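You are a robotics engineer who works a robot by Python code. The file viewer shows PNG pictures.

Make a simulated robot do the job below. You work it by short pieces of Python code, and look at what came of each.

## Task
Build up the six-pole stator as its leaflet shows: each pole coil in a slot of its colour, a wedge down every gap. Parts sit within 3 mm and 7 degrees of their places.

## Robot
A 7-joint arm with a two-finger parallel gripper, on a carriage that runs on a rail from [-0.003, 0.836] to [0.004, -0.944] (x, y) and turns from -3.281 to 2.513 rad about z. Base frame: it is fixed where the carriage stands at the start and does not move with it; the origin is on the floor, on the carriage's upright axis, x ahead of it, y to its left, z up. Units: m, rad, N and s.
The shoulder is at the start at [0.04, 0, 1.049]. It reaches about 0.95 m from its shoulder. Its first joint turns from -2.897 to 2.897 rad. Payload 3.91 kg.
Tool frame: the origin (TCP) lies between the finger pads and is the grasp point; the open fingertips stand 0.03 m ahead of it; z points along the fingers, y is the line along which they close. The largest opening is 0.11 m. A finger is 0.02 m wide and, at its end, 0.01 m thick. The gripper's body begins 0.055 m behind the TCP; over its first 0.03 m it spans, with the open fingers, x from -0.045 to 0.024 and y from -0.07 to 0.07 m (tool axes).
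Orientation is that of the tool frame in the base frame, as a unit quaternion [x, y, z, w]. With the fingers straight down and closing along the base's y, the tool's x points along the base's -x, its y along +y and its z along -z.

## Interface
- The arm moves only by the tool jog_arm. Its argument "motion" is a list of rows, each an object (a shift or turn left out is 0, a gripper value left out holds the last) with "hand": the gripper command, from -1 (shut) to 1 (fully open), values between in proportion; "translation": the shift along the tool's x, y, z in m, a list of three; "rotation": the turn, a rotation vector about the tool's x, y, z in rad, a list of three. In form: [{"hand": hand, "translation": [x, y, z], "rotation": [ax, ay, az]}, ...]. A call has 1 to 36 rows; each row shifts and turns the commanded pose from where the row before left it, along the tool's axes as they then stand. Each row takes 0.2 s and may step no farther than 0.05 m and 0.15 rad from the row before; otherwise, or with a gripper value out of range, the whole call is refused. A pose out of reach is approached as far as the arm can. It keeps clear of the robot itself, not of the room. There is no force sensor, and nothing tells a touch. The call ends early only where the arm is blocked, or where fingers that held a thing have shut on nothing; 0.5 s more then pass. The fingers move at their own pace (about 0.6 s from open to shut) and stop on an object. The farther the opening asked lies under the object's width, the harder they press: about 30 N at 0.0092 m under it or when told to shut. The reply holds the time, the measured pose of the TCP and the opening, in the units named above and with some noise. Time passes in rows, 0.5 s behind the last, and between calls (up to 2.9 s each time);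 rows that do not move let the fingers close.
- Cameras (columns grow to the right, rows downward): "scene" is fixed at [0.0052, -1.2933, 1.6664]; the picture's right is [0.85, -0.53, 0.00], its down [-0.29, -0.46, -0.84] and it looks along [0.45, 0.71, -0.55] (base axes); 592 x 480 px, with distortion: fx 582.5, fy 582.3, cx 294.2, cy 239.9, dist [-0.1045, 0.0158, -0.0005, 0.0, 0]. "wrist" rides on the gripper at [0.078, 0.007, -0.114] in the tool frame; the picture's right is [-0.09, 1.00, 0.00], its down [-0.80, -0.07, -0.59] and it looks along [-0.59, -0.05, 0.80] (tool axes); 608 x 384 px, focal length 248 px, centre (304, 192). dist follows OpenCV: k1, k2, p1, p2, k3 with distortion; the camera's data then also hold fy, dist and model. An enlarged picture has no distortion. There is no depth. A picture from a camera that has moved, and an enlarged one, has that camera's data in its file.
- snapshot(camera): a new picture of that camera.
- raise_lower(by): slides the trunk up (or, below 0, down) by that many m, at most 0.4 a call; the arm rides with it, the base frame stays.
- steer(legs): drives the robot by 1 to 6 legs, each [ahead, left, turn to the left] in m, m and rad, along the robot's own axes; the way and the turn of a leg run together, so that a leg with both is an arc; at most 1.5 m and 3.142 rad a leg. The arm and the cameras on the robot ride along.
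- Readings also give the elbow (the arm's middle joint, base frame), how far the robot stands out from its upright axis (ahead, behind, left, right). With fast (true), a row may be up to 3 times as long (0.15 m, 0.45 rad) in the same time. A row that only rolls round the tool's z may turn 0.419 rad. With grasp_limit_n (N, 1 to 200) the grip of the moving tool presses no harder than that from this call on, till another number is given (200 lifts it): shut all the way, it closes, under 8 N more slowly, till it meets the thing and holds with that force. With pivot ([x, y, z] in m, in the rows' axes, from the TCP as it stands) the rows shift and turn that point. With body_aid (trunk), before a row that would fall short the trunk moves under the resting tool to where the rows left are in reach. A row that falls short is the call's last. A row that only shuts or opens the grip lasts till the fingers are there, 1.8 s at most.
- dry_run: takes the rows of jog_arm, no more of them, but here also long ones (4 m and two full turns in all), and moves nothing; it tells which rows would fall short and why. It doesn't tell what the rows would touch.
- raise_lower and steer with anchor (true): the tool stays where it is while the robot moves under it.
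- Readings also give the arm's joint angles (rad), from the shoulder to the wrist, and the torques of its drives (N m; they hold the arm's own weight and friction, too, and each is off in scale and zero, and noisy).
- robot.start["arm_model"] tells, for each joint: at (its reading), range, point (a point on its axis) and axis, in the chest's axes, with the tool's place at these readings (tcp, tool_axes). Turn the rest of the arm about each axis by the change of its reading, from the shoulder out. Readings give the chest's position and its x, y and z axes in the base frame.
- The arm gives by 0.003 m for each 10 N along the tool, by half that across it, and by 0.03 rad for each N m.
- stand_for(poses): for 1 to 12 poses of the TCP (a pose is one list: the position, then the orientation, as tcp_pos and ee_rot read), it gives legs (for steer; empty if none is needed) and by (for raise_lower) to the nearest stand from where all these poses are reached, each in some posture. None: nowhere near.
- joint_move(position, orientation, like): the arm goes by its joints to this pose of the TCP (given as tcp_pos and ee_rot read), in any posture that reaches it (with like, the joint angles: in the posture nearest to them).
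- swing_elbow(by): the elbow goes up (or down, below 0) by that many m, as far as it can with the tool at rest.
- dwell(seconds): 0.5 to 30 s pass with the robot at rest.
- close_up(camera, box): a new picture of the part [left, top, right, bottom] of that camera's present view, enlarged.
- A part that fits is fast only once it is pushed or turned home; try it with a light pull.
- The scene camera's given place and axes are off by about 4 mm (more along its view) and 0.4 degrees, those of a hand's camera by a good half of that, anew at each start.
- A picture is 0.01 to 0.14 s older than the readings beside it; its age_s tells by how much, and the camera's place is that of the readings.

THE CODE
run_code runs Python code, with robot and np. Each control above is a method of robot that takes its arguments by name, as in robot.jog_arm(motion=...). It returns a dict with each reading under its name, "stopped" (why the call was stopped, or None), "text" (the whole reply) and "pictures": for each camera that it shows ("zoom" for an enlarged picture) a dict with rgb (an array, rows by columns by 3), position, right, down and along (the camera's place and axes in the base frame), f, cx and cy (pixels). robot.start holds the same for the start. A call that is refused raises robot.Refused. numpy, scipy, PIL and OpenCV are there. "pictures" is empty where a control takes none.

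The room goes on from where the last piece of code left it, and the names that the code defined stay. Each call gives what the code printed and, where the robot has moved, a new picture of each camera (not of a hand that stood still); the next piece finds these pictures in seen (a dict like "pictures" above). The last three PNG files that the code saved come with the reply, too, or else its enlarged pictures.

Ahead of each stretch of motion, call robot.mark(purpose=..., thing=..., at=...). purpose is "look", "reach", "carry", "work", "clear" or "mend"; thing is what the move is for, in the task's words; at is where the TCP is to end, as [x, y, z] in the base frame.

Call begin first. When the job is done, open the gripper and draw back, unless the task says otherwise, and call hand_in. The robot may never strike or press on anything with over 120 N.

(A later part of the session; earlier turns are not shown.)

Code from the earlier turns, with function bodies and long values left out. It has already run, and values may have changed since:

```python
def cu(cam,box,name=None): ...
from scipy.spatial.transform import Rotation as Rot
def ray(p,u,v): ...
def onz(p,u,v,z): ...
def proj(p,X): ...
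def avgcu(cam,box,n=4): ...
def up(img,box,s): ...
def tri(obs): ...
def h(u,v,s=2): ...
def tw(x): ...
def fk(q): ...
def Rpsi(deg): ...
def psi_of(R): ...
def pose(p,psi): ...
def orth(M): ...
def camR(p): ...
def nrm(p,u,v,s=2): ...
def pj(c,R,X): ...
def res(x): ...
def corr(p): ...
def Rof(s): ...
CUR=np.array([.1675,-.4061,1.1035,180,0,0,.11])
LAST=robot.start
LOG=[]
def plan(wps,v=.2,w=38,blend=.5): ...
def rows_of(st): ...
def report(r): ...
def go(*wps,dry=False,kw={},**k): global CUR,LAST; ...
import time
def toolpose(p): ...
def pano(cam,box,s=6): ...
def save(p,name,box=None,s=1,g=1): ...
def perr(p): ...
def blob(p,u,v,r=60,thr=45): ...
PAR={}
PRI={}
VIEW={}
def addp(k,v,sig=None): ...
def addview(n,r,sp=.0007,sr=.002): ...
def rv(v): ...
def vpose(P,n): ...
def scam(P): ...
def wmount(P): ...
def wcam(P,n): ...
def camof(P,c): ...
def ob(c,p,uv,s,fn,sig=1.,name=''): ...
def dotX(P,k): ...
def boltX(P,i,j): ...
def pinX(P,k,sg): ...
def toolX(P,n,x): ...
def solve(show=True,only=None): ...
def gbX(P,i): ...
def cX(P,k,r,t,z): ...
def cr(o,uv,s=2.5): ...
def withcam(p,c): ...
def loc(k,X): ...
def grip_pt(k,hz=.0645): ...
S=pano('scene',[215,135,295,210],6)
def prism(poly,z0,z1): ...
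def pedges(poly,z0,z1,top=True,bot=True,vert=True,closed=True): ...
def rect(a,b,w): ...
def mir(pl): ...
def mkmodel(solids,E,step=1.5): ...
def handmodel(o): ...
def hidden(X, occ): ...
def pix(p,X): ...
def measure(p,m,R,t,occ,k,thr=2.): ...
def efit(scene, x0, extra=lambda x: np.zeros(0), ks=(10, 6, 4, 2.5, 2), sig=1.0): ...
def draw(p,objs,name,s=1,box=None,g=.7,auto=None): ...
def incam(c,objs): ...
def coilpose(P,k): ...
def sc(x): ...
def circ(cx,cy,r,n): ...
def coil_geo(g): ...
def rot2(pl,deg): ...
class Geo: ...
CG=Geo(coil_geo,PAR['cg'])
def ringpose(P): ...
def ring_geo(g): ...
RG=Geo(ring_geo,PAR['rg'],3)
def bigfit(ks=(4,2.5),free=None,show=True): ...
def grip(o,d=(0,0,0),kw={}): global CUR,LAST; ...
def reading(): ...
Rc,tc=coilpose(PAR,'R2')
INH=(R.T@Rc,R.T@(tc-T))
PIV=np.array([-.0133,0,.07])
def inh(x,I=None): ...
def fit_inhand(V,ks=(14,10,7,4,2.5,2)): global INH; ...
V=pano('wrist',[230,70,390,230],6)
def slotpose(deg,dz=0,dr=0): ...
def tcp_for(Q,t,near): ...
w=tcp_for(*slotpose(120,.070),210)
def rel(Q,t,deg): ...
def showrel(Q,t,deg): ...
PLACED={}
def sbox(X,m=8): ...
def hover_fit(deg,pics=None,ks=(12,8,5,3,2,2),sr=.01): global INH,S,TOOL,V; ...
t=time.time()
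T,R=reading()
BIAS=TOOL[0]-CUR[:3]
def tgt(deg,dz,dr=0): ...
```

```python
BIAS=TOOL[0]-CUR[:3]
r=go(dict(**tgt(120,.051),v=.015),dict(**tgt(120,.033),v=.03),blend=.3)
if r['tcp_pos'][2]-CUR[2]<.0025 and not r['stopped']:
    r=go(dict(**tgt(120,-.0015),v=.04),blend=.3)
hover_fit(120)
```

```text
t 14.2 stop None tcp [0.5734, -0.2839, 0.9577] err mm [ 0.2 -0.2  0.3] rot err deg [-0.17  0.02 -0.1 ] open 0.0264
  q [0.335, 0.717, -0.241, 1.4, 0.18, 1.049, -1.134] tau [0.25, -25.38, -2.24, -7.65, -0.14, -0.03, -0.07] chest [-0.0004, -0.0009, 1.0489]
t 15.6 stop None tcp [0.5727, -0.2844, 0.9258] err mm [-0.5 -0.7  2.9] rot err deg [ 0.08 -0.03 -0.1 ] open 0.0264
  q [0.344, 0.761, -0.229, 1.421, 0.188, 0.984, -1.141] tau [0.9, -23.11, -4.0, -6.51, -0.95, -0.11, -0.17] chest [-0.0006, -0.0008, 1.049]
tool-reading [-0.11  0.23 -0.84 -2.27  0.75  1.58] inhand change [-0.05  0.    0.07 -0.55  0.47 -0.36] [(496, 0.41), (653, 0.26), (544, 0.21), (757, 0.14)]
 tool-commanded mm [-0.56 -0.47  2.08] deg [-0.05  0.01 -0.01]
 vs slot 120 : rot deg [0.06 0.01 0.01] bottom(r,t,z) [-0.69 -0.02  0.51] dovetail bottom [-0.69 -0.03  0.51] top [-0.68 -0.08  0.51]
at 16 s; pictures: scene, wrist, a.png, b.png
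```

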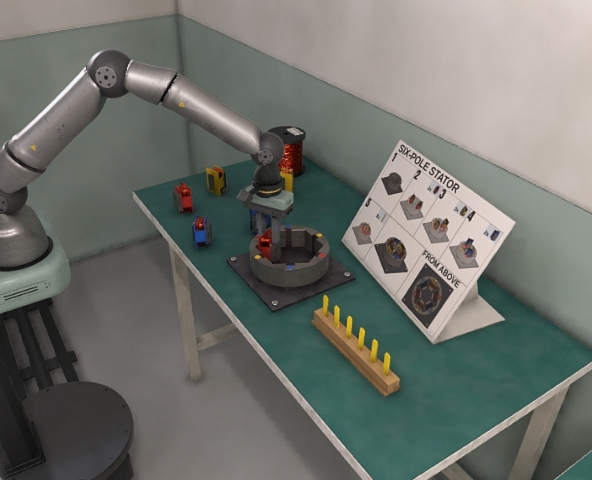

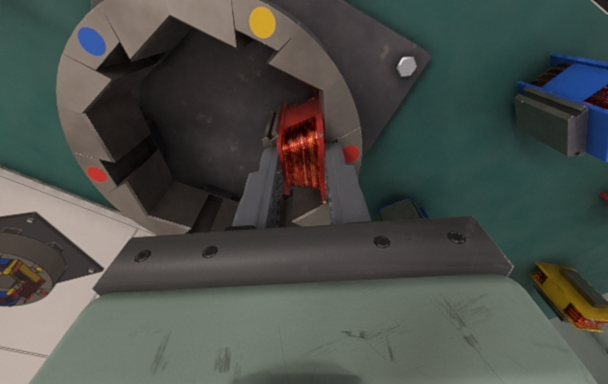

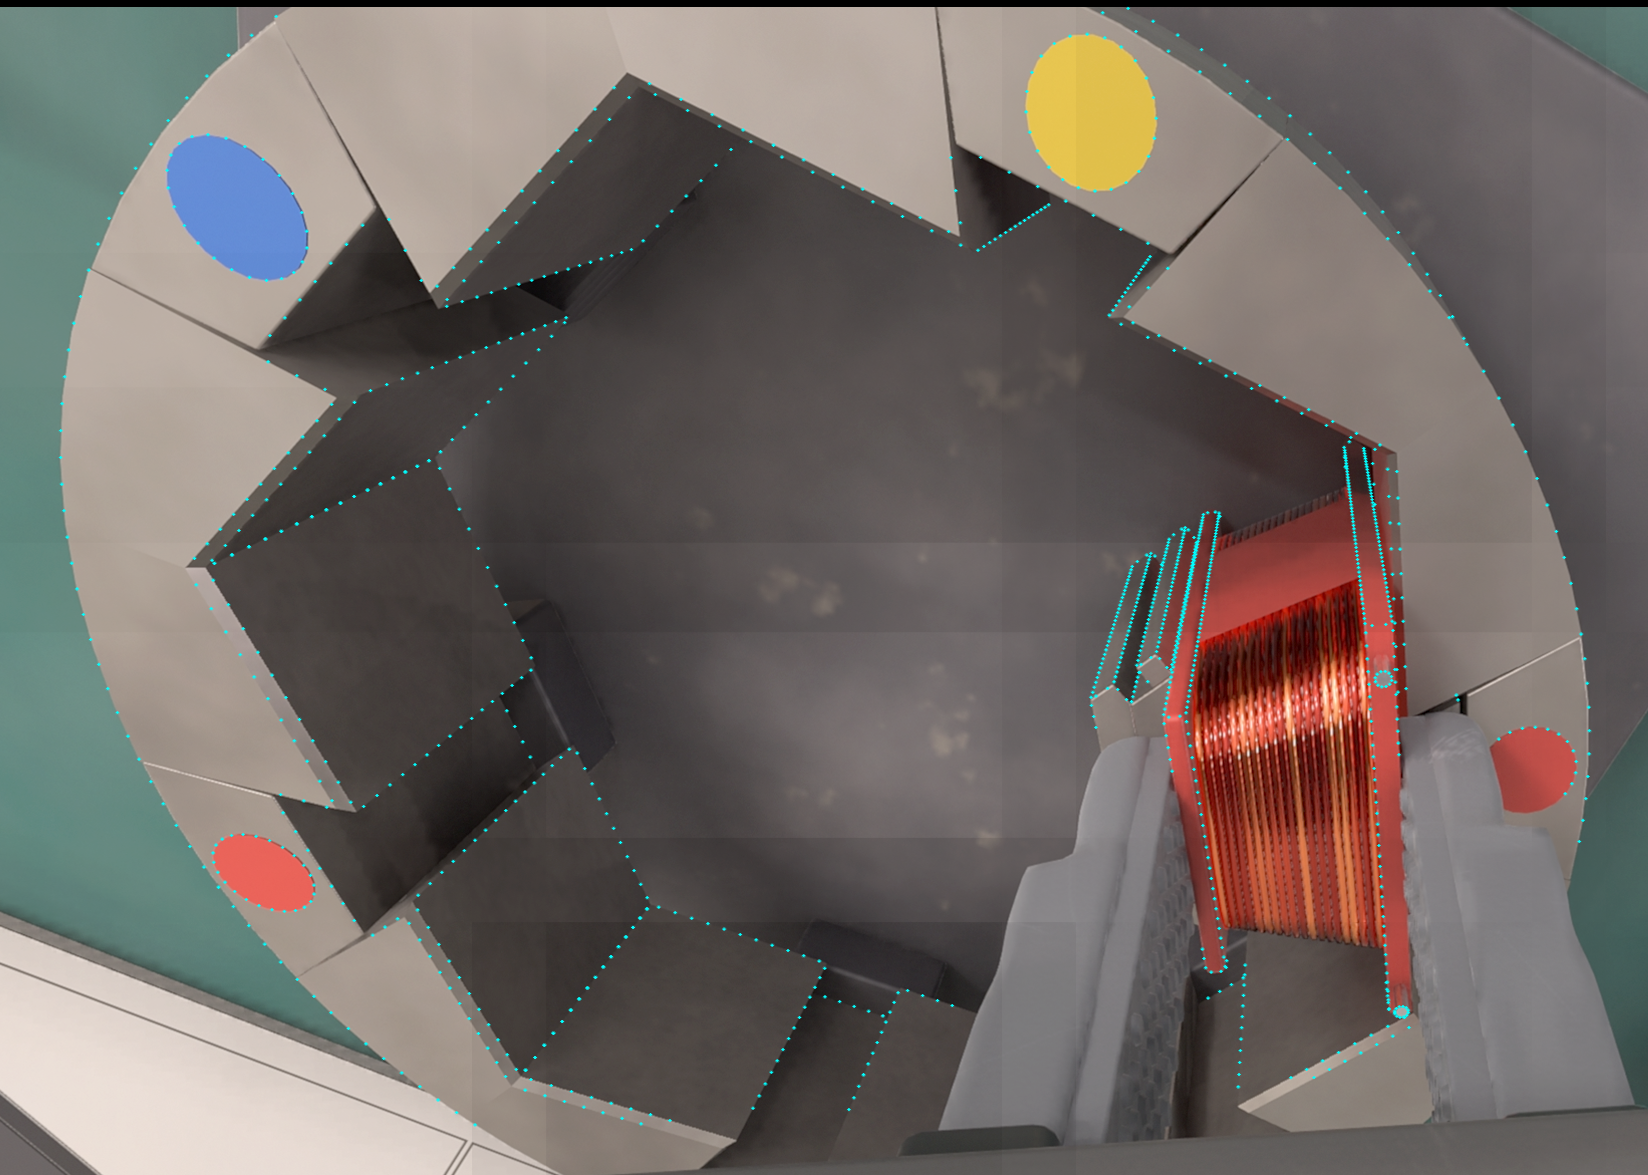

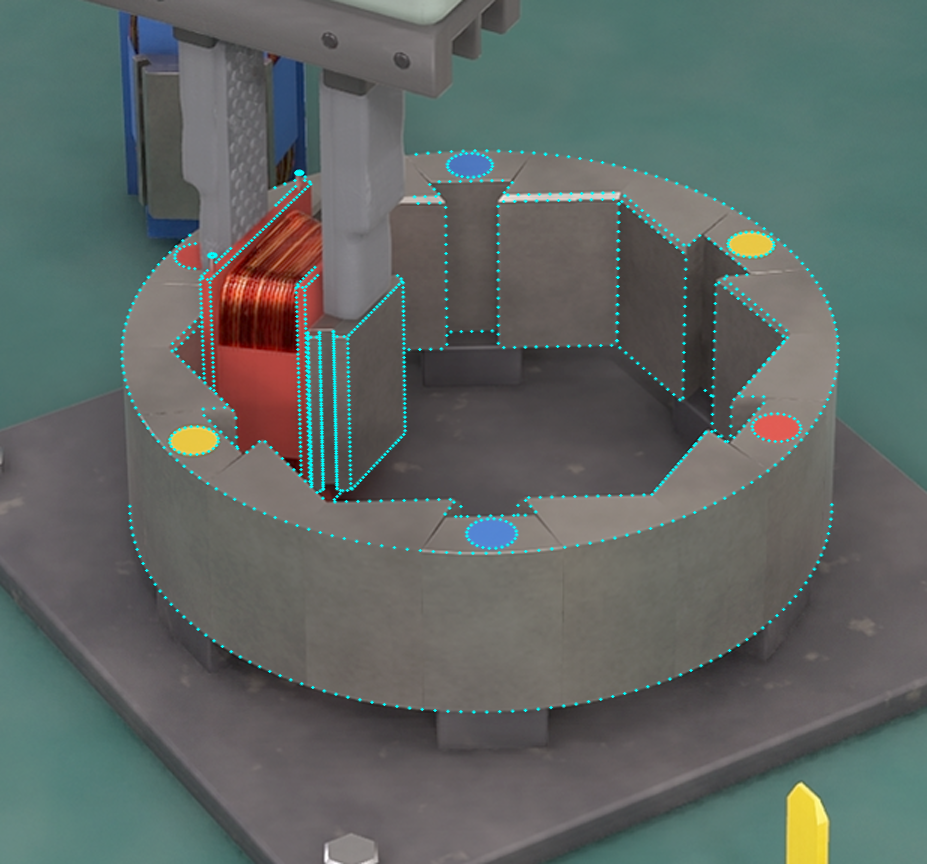

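```python
VE,SE,TOOL_E,INH_E,LAST_E=V,S,TOOL,INH,LAST
robot.mark(purpose='work',thing='red pole coil',at=(CUR[:3]+[0,0,.0045]).tolist())
r=go(dict(d=[0,0,.0045],v=.02),blend=.15)
hover_fit(120)
```

```text
t 16.6 stop None tcp [0.5736, -0.2833, 0.9254] err mm [ 0.4  0.4 -2. ] rot err deg [-0.17  0.02 -0.1 ] open 0.0264
  q [0.342, 0.756, -0.229, 1.421, 0.187, 0.99, -1.14] tau [0.06, -27.09, -2.87, -7.51, -0.2, -0.05, -0.15] chest [-0.0004, -0.0009, 1.0489]
tool-reading [-1.   -0.84  0.98  1.45  0.25  1.5 ] inhand change [ 0.04  0.01 -0.1  -0.16 -0.91  0.18] [(495, 0.38), (663, 0.24), (550, 0.2), (755, 0.14)]
 tool-commanded mm [-0.55 -0.44 -1.  ] deg [-0.09  0.03 -0.01]
 vs slot 120 : rot deg [ 0.05  0.02 -0.  ] bottom(r,t,z) [-0.68 -0.01  2.03] dovetail bottom [-0.68 -0.02  2.03] top [-0.66 -0.06  2.03]
at 17 s; pictures: scene, wrist, a.png, b.png
```

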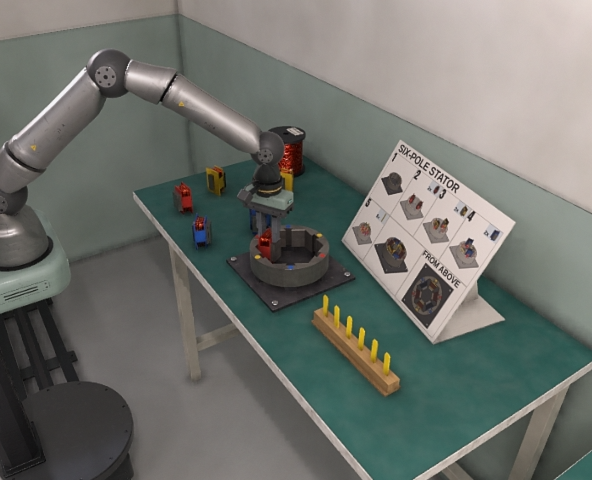

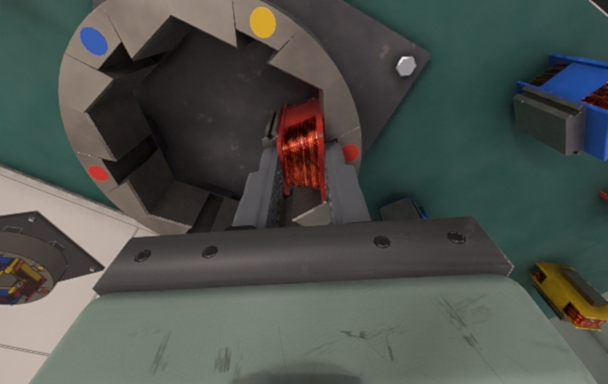

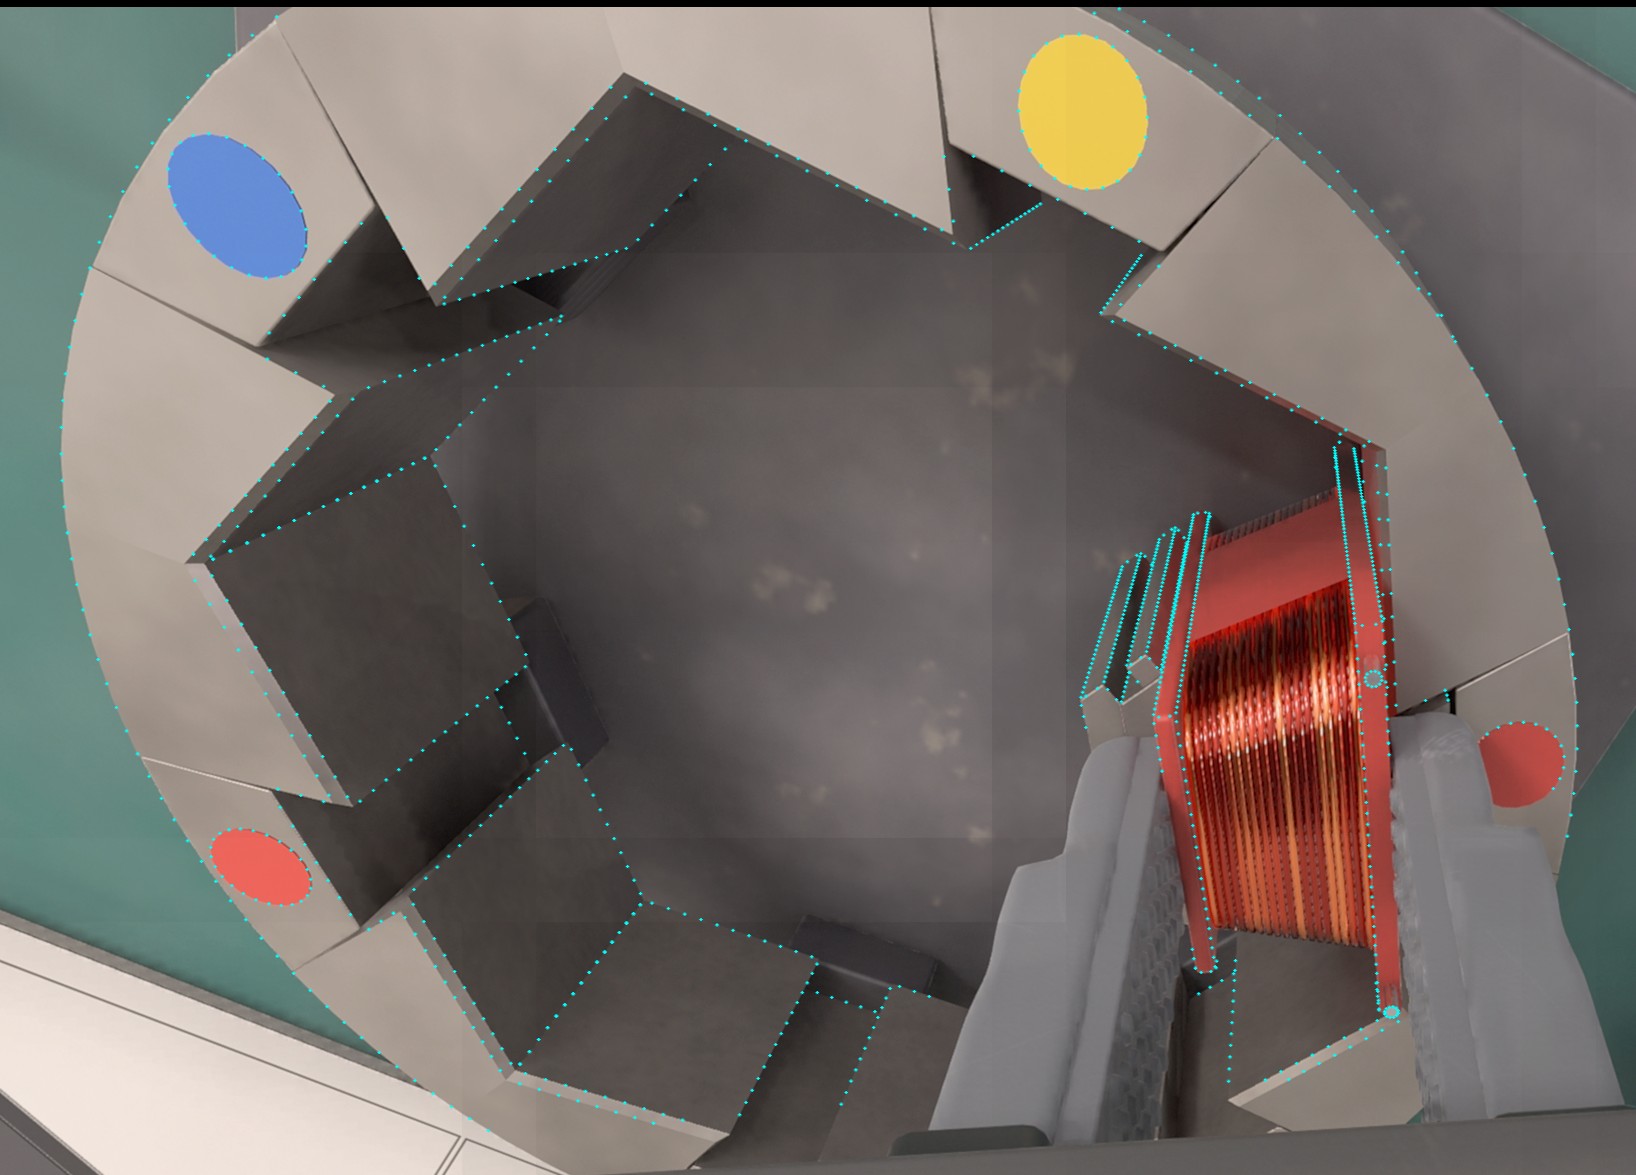

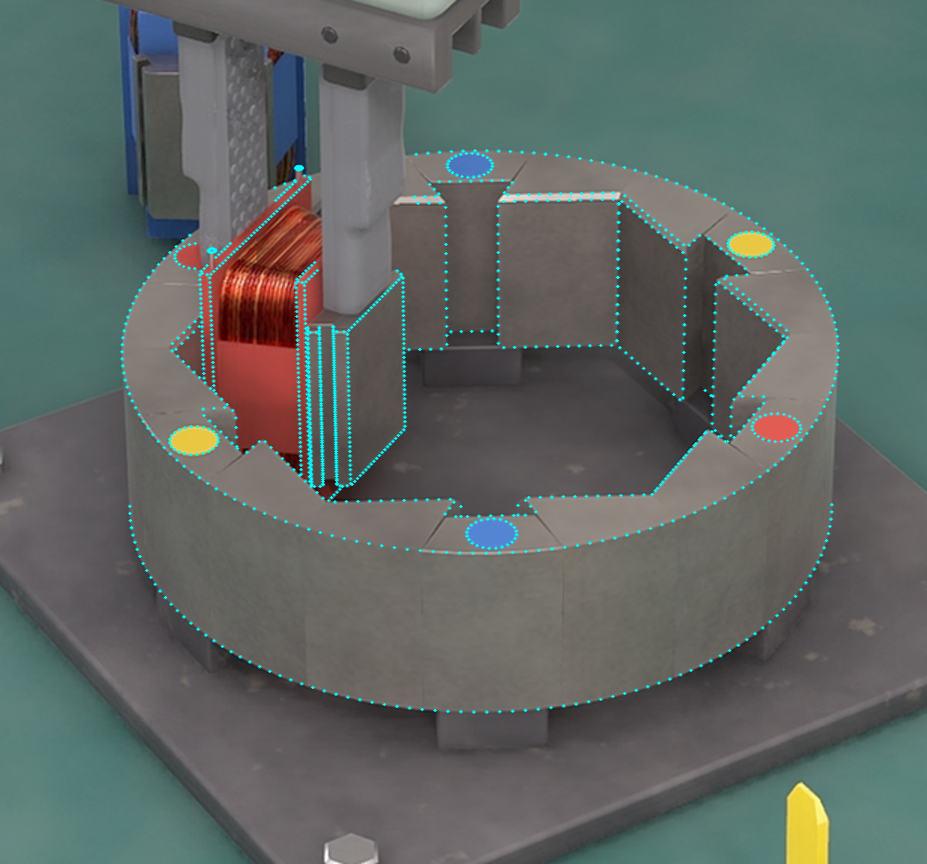

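```python
robot.mark(purpose='work',thing='red pole coil',at=TOOL_E[0].tolist())
r=go(dict(d=[.0002,-.0003,-.0105],v=.02),blend=.25)
hover_fit(120,ks=(16,12,8,5,3,2,2))
```

```text
t 17.6 stop None tcp [0.5724, -0.2842, 0.9251] err mm [-1.  -0.2  8.2] rot err deg [ 0.08 -0.03 -0.1 ] open 0.0264
  q [0.346, 0.763, -0.227, 1.419, 0.188, 0.984, -1.141] tau [0.76, -15.93, -1.28, -4.23, -0.22, -0.7, -0.12] chest [-0.0009, 0.0003, 1.0486]
tool-reading [ 0.17 -0.1  -0.54 -1.57 -0.27  1.57] inhand change [-0.01  0.    0.01 -0.36  0.38 -0.03] [(497, 0.39), (656, 0.26), (543, 0.21), (754, 0.14)]
 tool-commanded mm [-0.78 -0.3   7.68] deg [-0.01 -0.05 -0.01]
 vs slot 120 : rot deg [-0.04 -0.03  0.  ] bottom(r,t,z) [-0.73 -0.06  0.21] dovetail bottom [-0.74 -0.05  0.21] top [-0.76 -0.01  0.21]
at 18 s; pictures: scene, wrist, a.png, b.png
```

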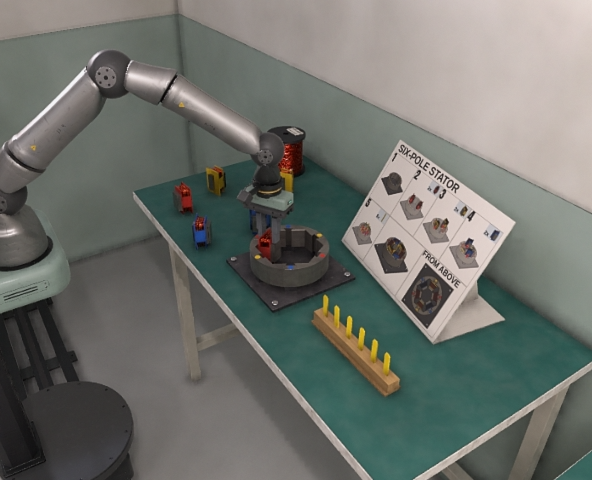

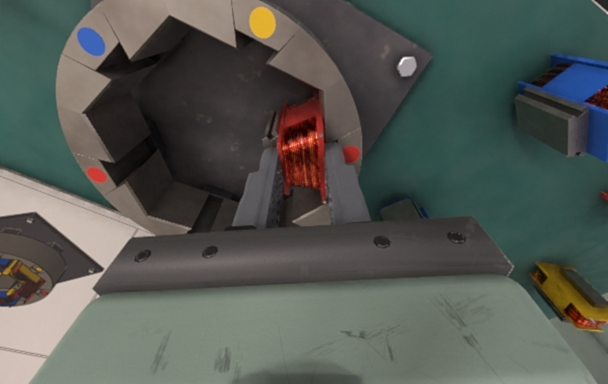

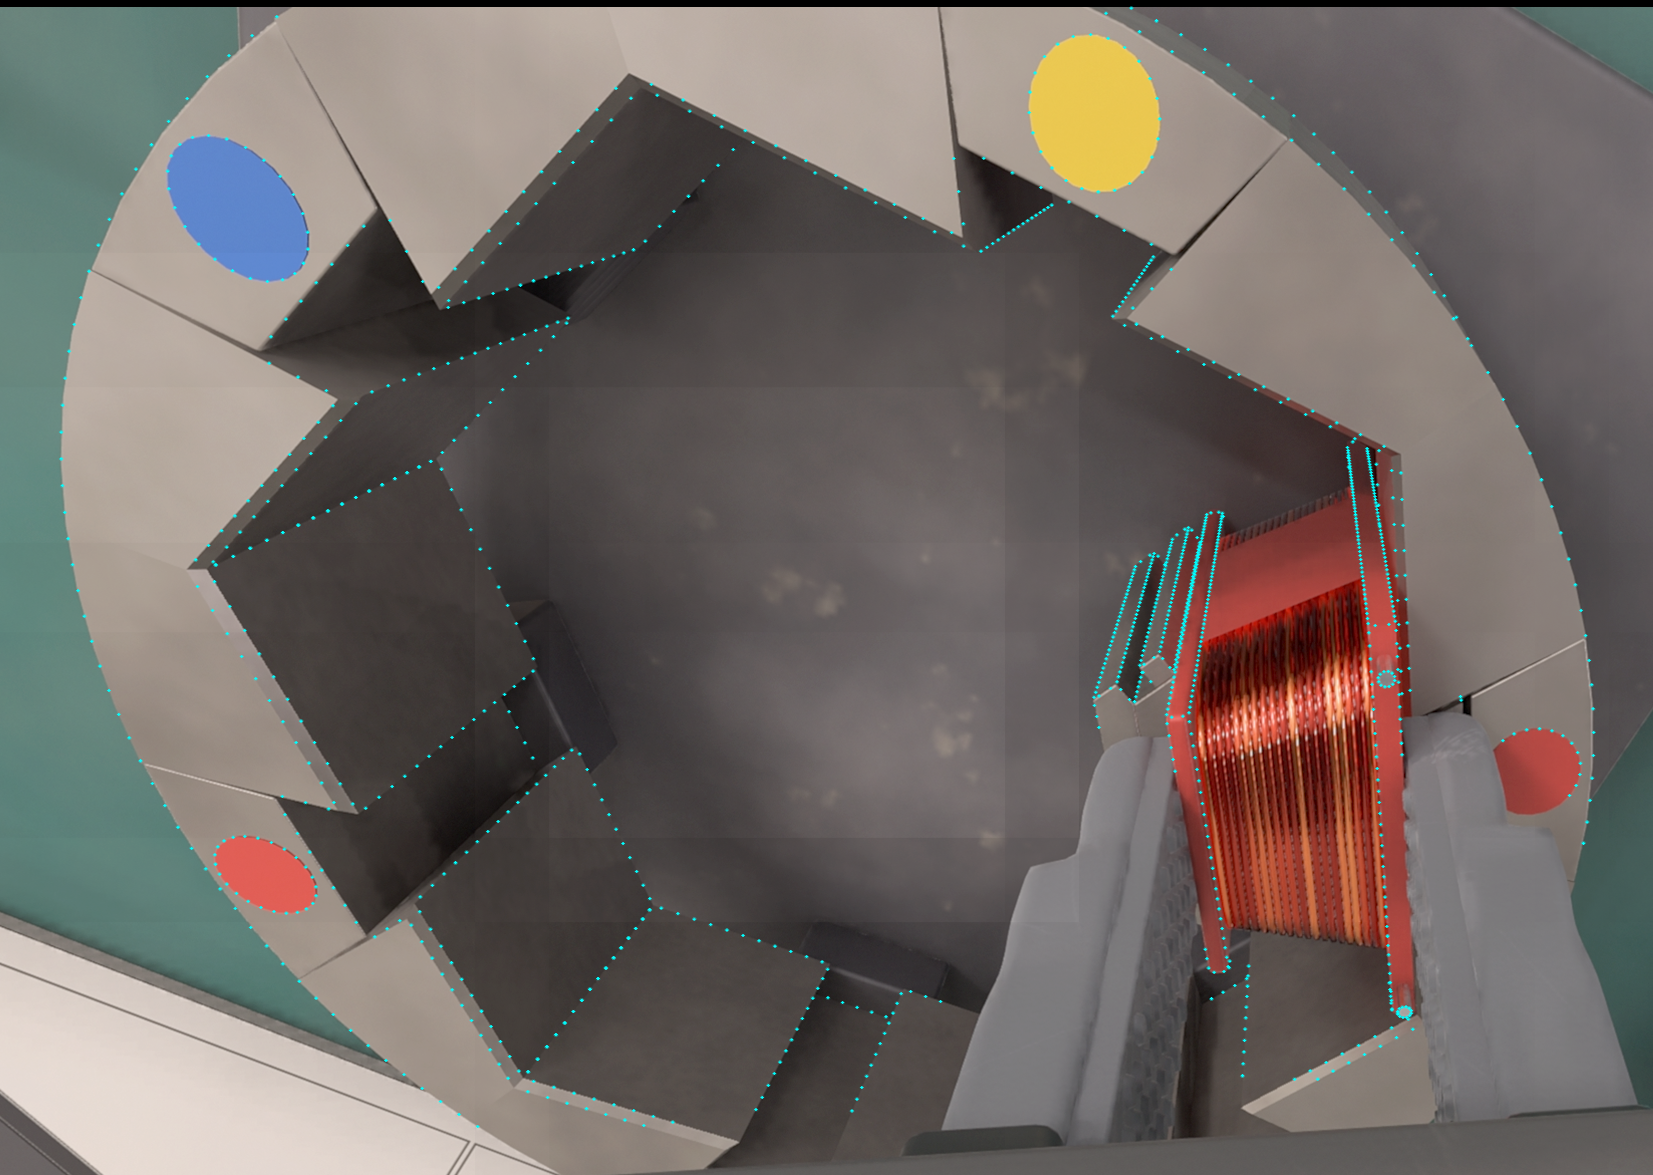

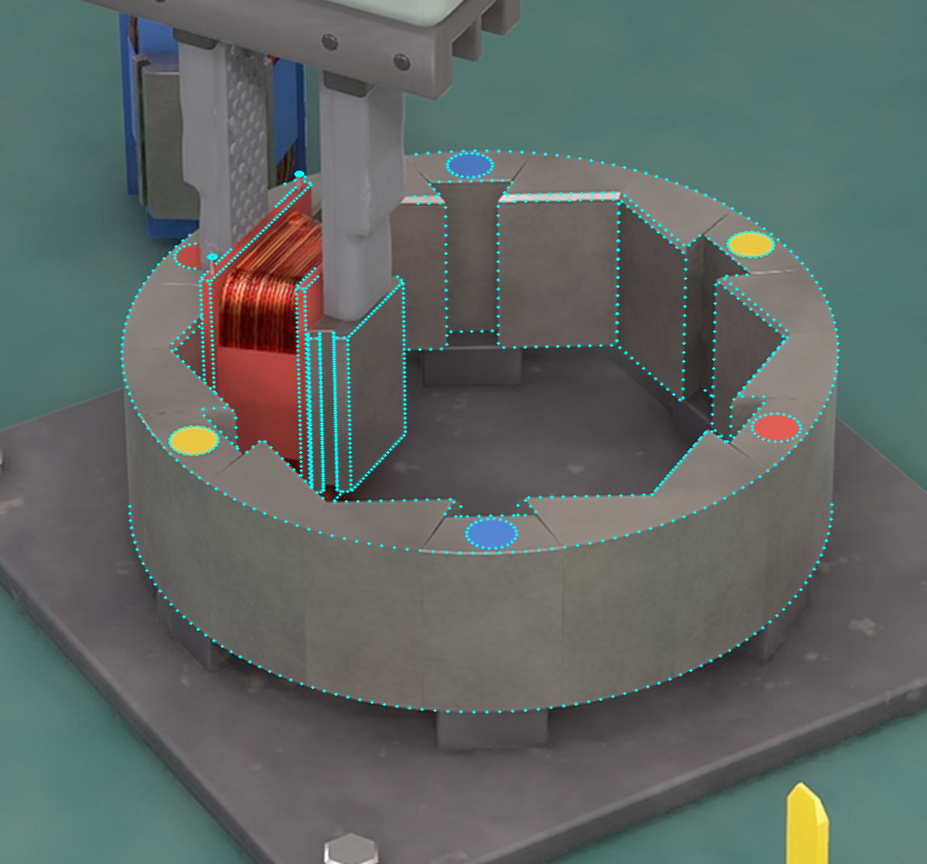

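```python
robot.mark(purpose='work',thing='red pole coil',at=(TOOL[0]+[0,0,.002]).tolist())
r=go(dict(d=[0,0,.011],v=.03),blend=.2)
hover_fit(120)
import os
os.remove('a.png');os.remove('b.png')
```

```text
t 18.5 stop None tcp [0.5744, -0.2838, 0.927] err mm [ 1.   0.2 -0.9] rot err deg [ 0.05  0.08 -0.1 ] open 0.0264
  q [0.328, 0.759, -0.253, 1.421, 0.206, 0.993, -1.152] tau [-0.47, -26.33, -2.47, -7.42, -0.11, -0.22, -0.14] chest [0.0001, 0.0006, 1.0491]
tool-reading [-1.84 -0.48 -0.31 -0.86 -1.81  0.8 ] inhand change [ 0.   -0.   -0.02  0.15 -0.96  0.43] [(499, 0.38), (660, 0.25), (520, 0.2), (754, 0.14)]
 tool-commanded mm [-0.79 -0.28 -1.19] deg [ 0.   -0.03 -0.05]
 vs slot 120 : rot deg [-0.08 -0.04 -0.06] bottom(r,t,z) [-0.7  -0.12  2.36] dovetail bottom [-0.71 -0.1   2.37] top [-0.74 -0.03  2.37]
at 19 s; pictures: scene, wrist, 296_zoom.png, 297_zoom.png, 298_zoom.png
```

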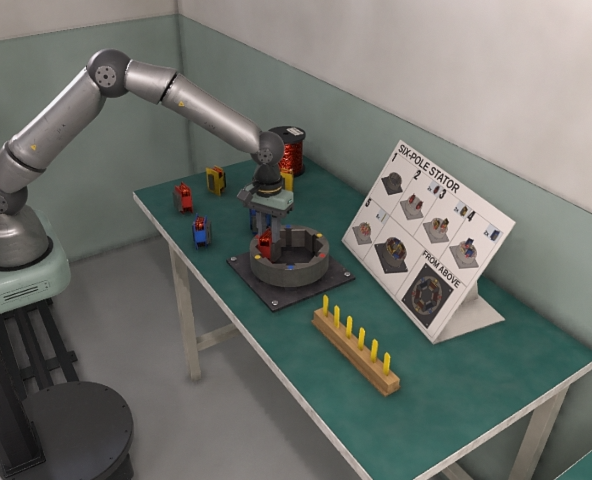

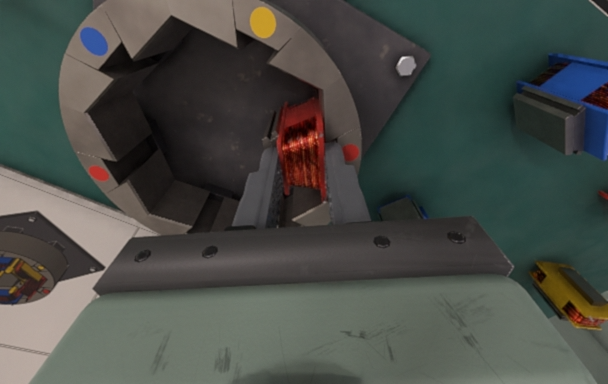

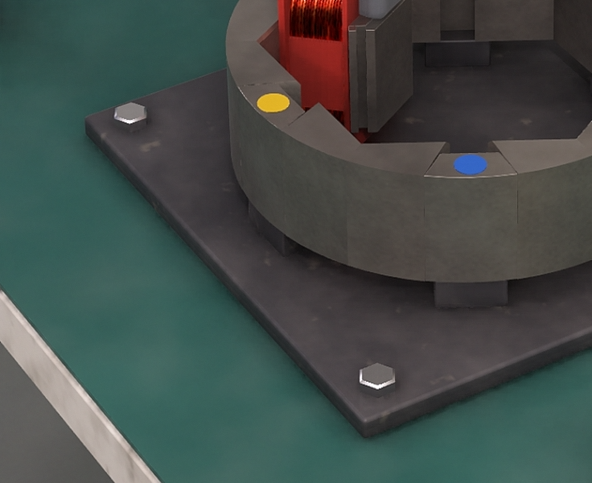

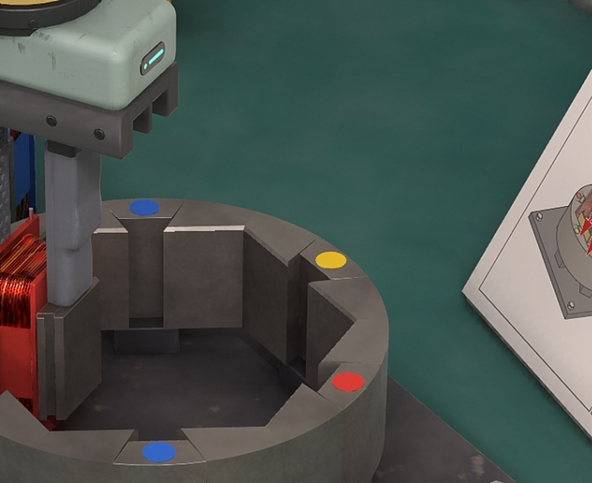

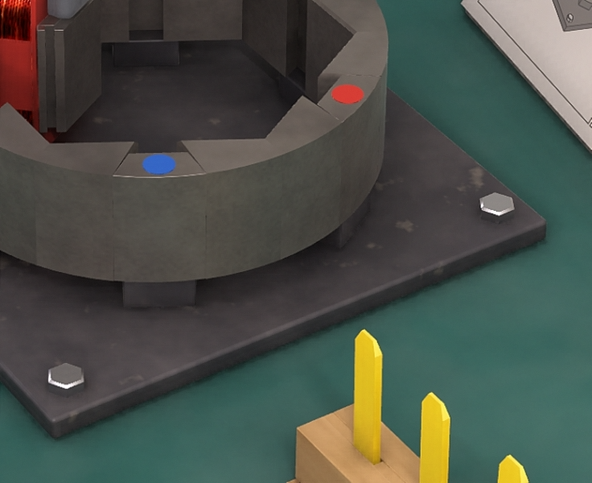

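```python
def slotpose(deg,dz=0,dr=0):
    R,t=ringpose(PAR);Q=R@rv([0,0,np.radians(deg)]);return Q,t+Q@[.0694+dr,0,-.0628+dz]
BIAS=np.array([-.0007,-.0003,0])
w=tgt(120,-.001);robot.mark(purpose='carry',thing='red pole coil',at=w['p'].tolist())
r=go(dict(**w,v=.02),blend=.15)
robot.mark(purpose='clear',thing='red pole coil',at=(CUR[:3]+[0,0,.045]).tolist())
r=grip(.042)
def grip_pt(k,hz=.0645): return cX(PAR,k,-.0133,0,hz+PAR['L'][0])
G=grip_pt('R1')-BIAS;psi=np.degrees(PAR['R1'][2])+270;print(G,psi)
robot.mark(purpose='reach',thing='second red pole coil',at=G.tolist())
r=go(dict(z=.975,v=.12),dict(p=[G[0],G[1],.965],psi=psi),dict(p=G,v=.07))
def pre_fit(k,others=()):
    global TOOL,V,S,INH
    T,R=reading();V=pano('wrist',[215,50,395,230],6);c=coilpose(PAR,k);S=pano('scene',sbox([c[1],c[1]+[0,0,.1]],24),6);S['ks']=.5;hm=handmodel(LAST['opening']+.0005)
    def sc(x):
        Tt,Rt=T+x[:3],rv(x[3:6])@R;O=[(CG.m,*c),(hm,Rt,Tt)];p,Qm=wmount(PAR);return [(V,incam((Tt+Rt@p,Rt@Qm),O))]
    best=None
    for x0 in (np.zeros(3),CUR[:3]+BIAS-T):
        o=efit(sc,np.r_[x0,0,0,0],lambda x:x/np.array([.001]*3+[.001]*3),ks=(12,8,5,3,2,2))
        if best is None or o[2][0][1]<best[2][0][1]: best=o
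    x,sd,info=best;TOOL=(T+x[:3],rv(x[3:6])@R);INH=(TOOL[1].T@c[0],TOOL[1].T@(c[1]-TOOL[0]))
    print(' tool-commanded mm',((TOOL[0]-CUR[:3])*1e3).round(2),info,'coil pivot in tool',((INH[0]@PIV+INH[1])*1e3).round(2),'r axis',INH[0][:,0]);draw(*sc(x)[0],'a.png',.8)
pre_fit('R1')
S=pano('scene',[243,205,337,290],6);save(S,'b.png',s=1.6,g=.8)
```

```text
t 19.2 stop None tcp [0.5723, -0.2837, 0.9248] err mm [-0.7 -0.2  1.1] rot err deg [-0.1  -0.01 -0.11] open 0.0264
  q [0.328, 0.763, -0.251, 1.422, 0.206, 0.986, -1.154] tau [0.18, -24.94, -2.34, -7.21, -0.14, -0.04, -0.17] chest [0.0, 0.0005, 1.0493]
t 19.8 stop None tcp [0.5738, -0.2851, 0.9237] err mm [ 0.8 -1.6 -0. ] rot err deg [ 0.04 -0.09 -0.11] open 0.042
  q [0.33, 0.764, -0.25, 1.421, 0.206, 0.984, -1.154] tau [-0.58, -23.18, -2.44, -5.77, -0.31, 0.04, -0.08] chest [-0.0002, 0.0006, 1.0493]
[0.4984 0.0721 0.9141] 273.7260119350976
t 23.9 stop None tcp [0.498, 0.0725, 0.9147] err mm [-0.4  0.4  0.6] rot err deg [-0.13  0.01  0.16] open 0.0419
  q [-0.108, 0.468, 0.058, 1.981, -0.038, 0.698, -1.45] tau [-0.63, -16.88, 0.12, -5.15, -0.25, 0.08, -0.09] chest [0.0005, 0.0004, 1.0491]
 tool-commanded mm [-1.12 -0.31  0.07] [(614, 0.34)] coil pivot in tool [-0.   -0.5  23.33] r axis [ 0.0044 -1.     -0.0037]
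at 24 s; pictures: scene, wrist, a.png, b.png
```

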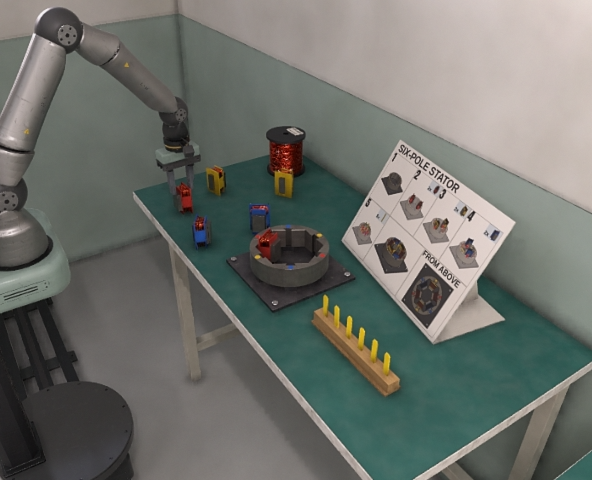

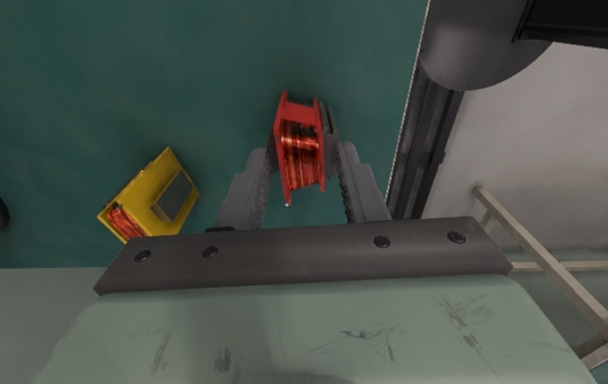

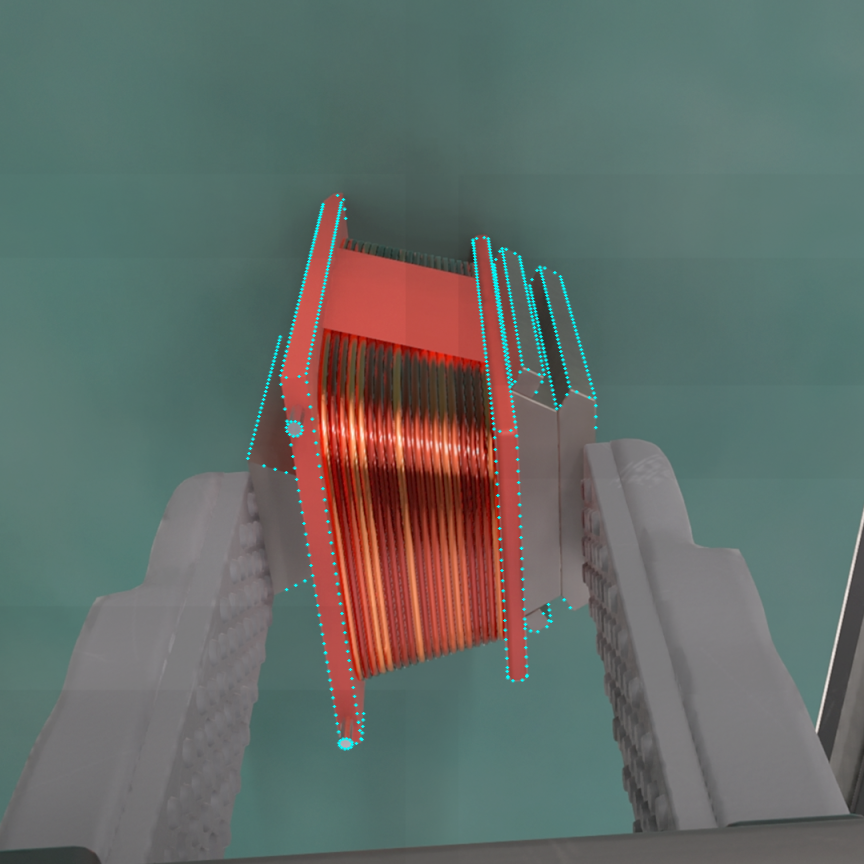

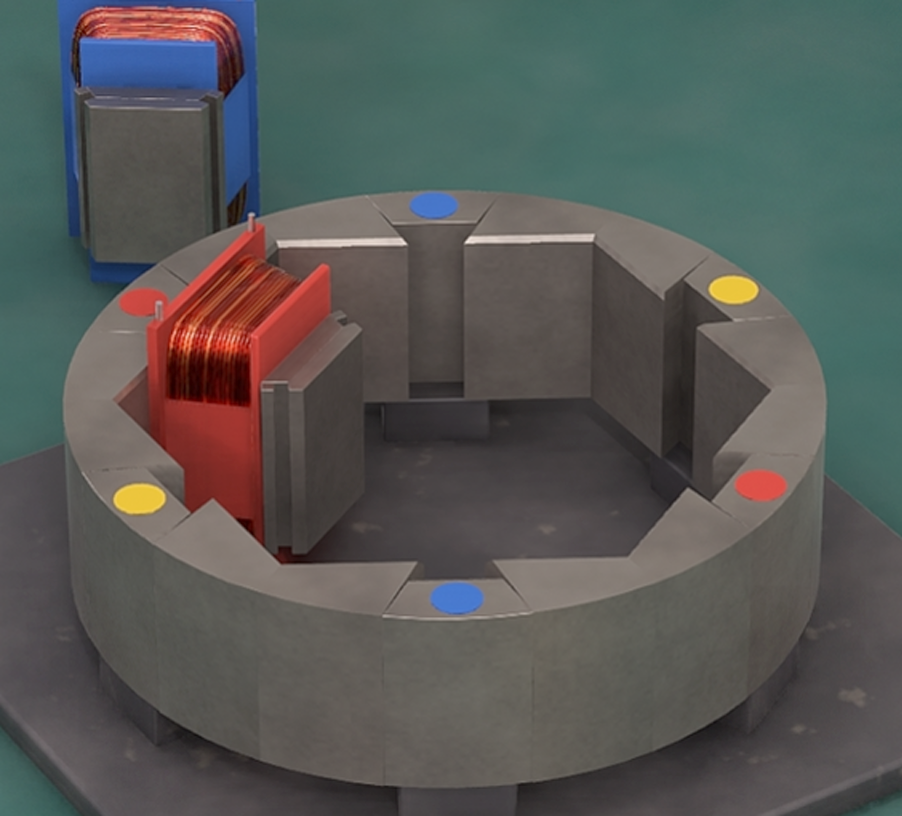

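```python
def fit_placed(S,degs):
    S['ks']=.6
    def ps(x,i,d):
        Q,t=slotpose(d);R_=Q@rv(x[6*i+3:6*i+6]);c=np.array([0,0,.04]);return R_,t+Q@(x[6*i:6*i+3]+c)-R_@c
    def sc(x): return [(S,incam(scam(PAR),[(CG.m,*ps(x,i,d)) for i,d in enumerate(degs)]+[(RG.m,*ringpose(PAR))]))]
    x,sd,info=efit(sc,np.zeros(6*len(degs)),lambda x:x/np.tile([.0005]*3+[.02]*3,len(degs)),ks=(8,5,3,2))
    for i,d in enumerate(degs): PLACED[d]=ps(x,i,d);showrel(*PLACED[d],d)
    print(info);return sc(x)[0]
fit_placed(S,[120])
r=grip(0)
def nominal_inh(sg):
    R_=np.array([[0,sg,0],[sg,0,0],[0,0,-1.]]);pv=INH[0]@PIV+INH[1];pv[1]=0;return R_,pv-R_@PIV
INH=nominal_inh(-1)
V=pano('wrist',[230,70,390,230],6);fit_inhand(V,ks=(8,5,3,2))
def carry(deg,psi,name,zc=1.03,dz=.054,dr=-.001):
    robot.mark(purpose='carry',thing=name,at=tcp_for(*slotpose(deg,0),psi)['p'].tolist())
    w=tcp_for(*slotpose(deg,dz,dr),psi);w['p']=w['p']-BIAS;print(w)
    return go(dict(z=zc,v=.15),dict(p=[*w['p'][:2],zc],psi=w['psi'],lean=w['lean']),dict(**w,v=.06))
assert .024<r['opening']<.029
r=carry(300,210,'second red pole coil')
hover_fit(300)
```

```text
vs slot 120 : rot deg [-0.1  -0.15  0.17] bottom(r,t,z) [-0.33  0.02 -0.24] dovetail bottom [-0.36  0.06 -0.23] top [-0.49  0.14 -0.23]
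[(621, 0.18), (799, 0.19)]
t 24.4 stop None tcp [0.4983, 0.0726, 0.9148] err mm [-0.1  0.5  0.7] rot err deg [-0.13  0.01  0.16] open 0.0265
  q [-0.108, 0.468, 0.058, 1.979, -0.038, 0.698, -1.449] tau [-0.15, -16.79, 0.32, -4.84, -0.26, 0.18, -0.05] chest [0.0005, 0.0004, 1.0491]
in hand: pivot [ 0.0801 -0.0353 23.0901] axes r [ 0.0048 -1.     -0.0043] z [-0.0008  0.0043 -1.    ] [(552, 0.35)]
{'p': array([ 0.6291, -0.3794,  0.9783]), 'psi': np.float64(210.47348568557112), 'lean': array([0.0041, 0.0015])}
t 29.5 stop None tcp [0.6295, -0.3786, 0.9779] err mm [ 0.4  0.8 -0.4] rot err deg [ 0.35 -0.05  0.27] open 0.0266
  q [0.489, 1.018, -0.23, 0.766, 0.206, 1.382, -1.189] tau [-0.03, -31.14, -2.12, -7.95, -0.17, 0.14, -0.08] chest [-0.0006, -0.0003, 1.0485]
tool-reading [-1.03 -0.94 -0.21 -0.55  1.27 -1.39] inhand change [ 0.04  0.02  0.04 -0.71  0.06 -0.78] [(551, 0.34), (625, 0.25), (548, 0.19), (611, 0.19)]
 tool-commanded mm [-0.63 -0.1  -0.59] deg [0.32 0.02 0.19]
 vs slot 300 : rot deg [0.14 0.33 0.23] bottom(r,t,z) [-1.68  0.39 53.3 ] dovetail bottom [-1.61  0.38 53.28] top [-1.32  0.26 53.27]
at 30 s; pictures: scene, wrist, a.png, b.png
```

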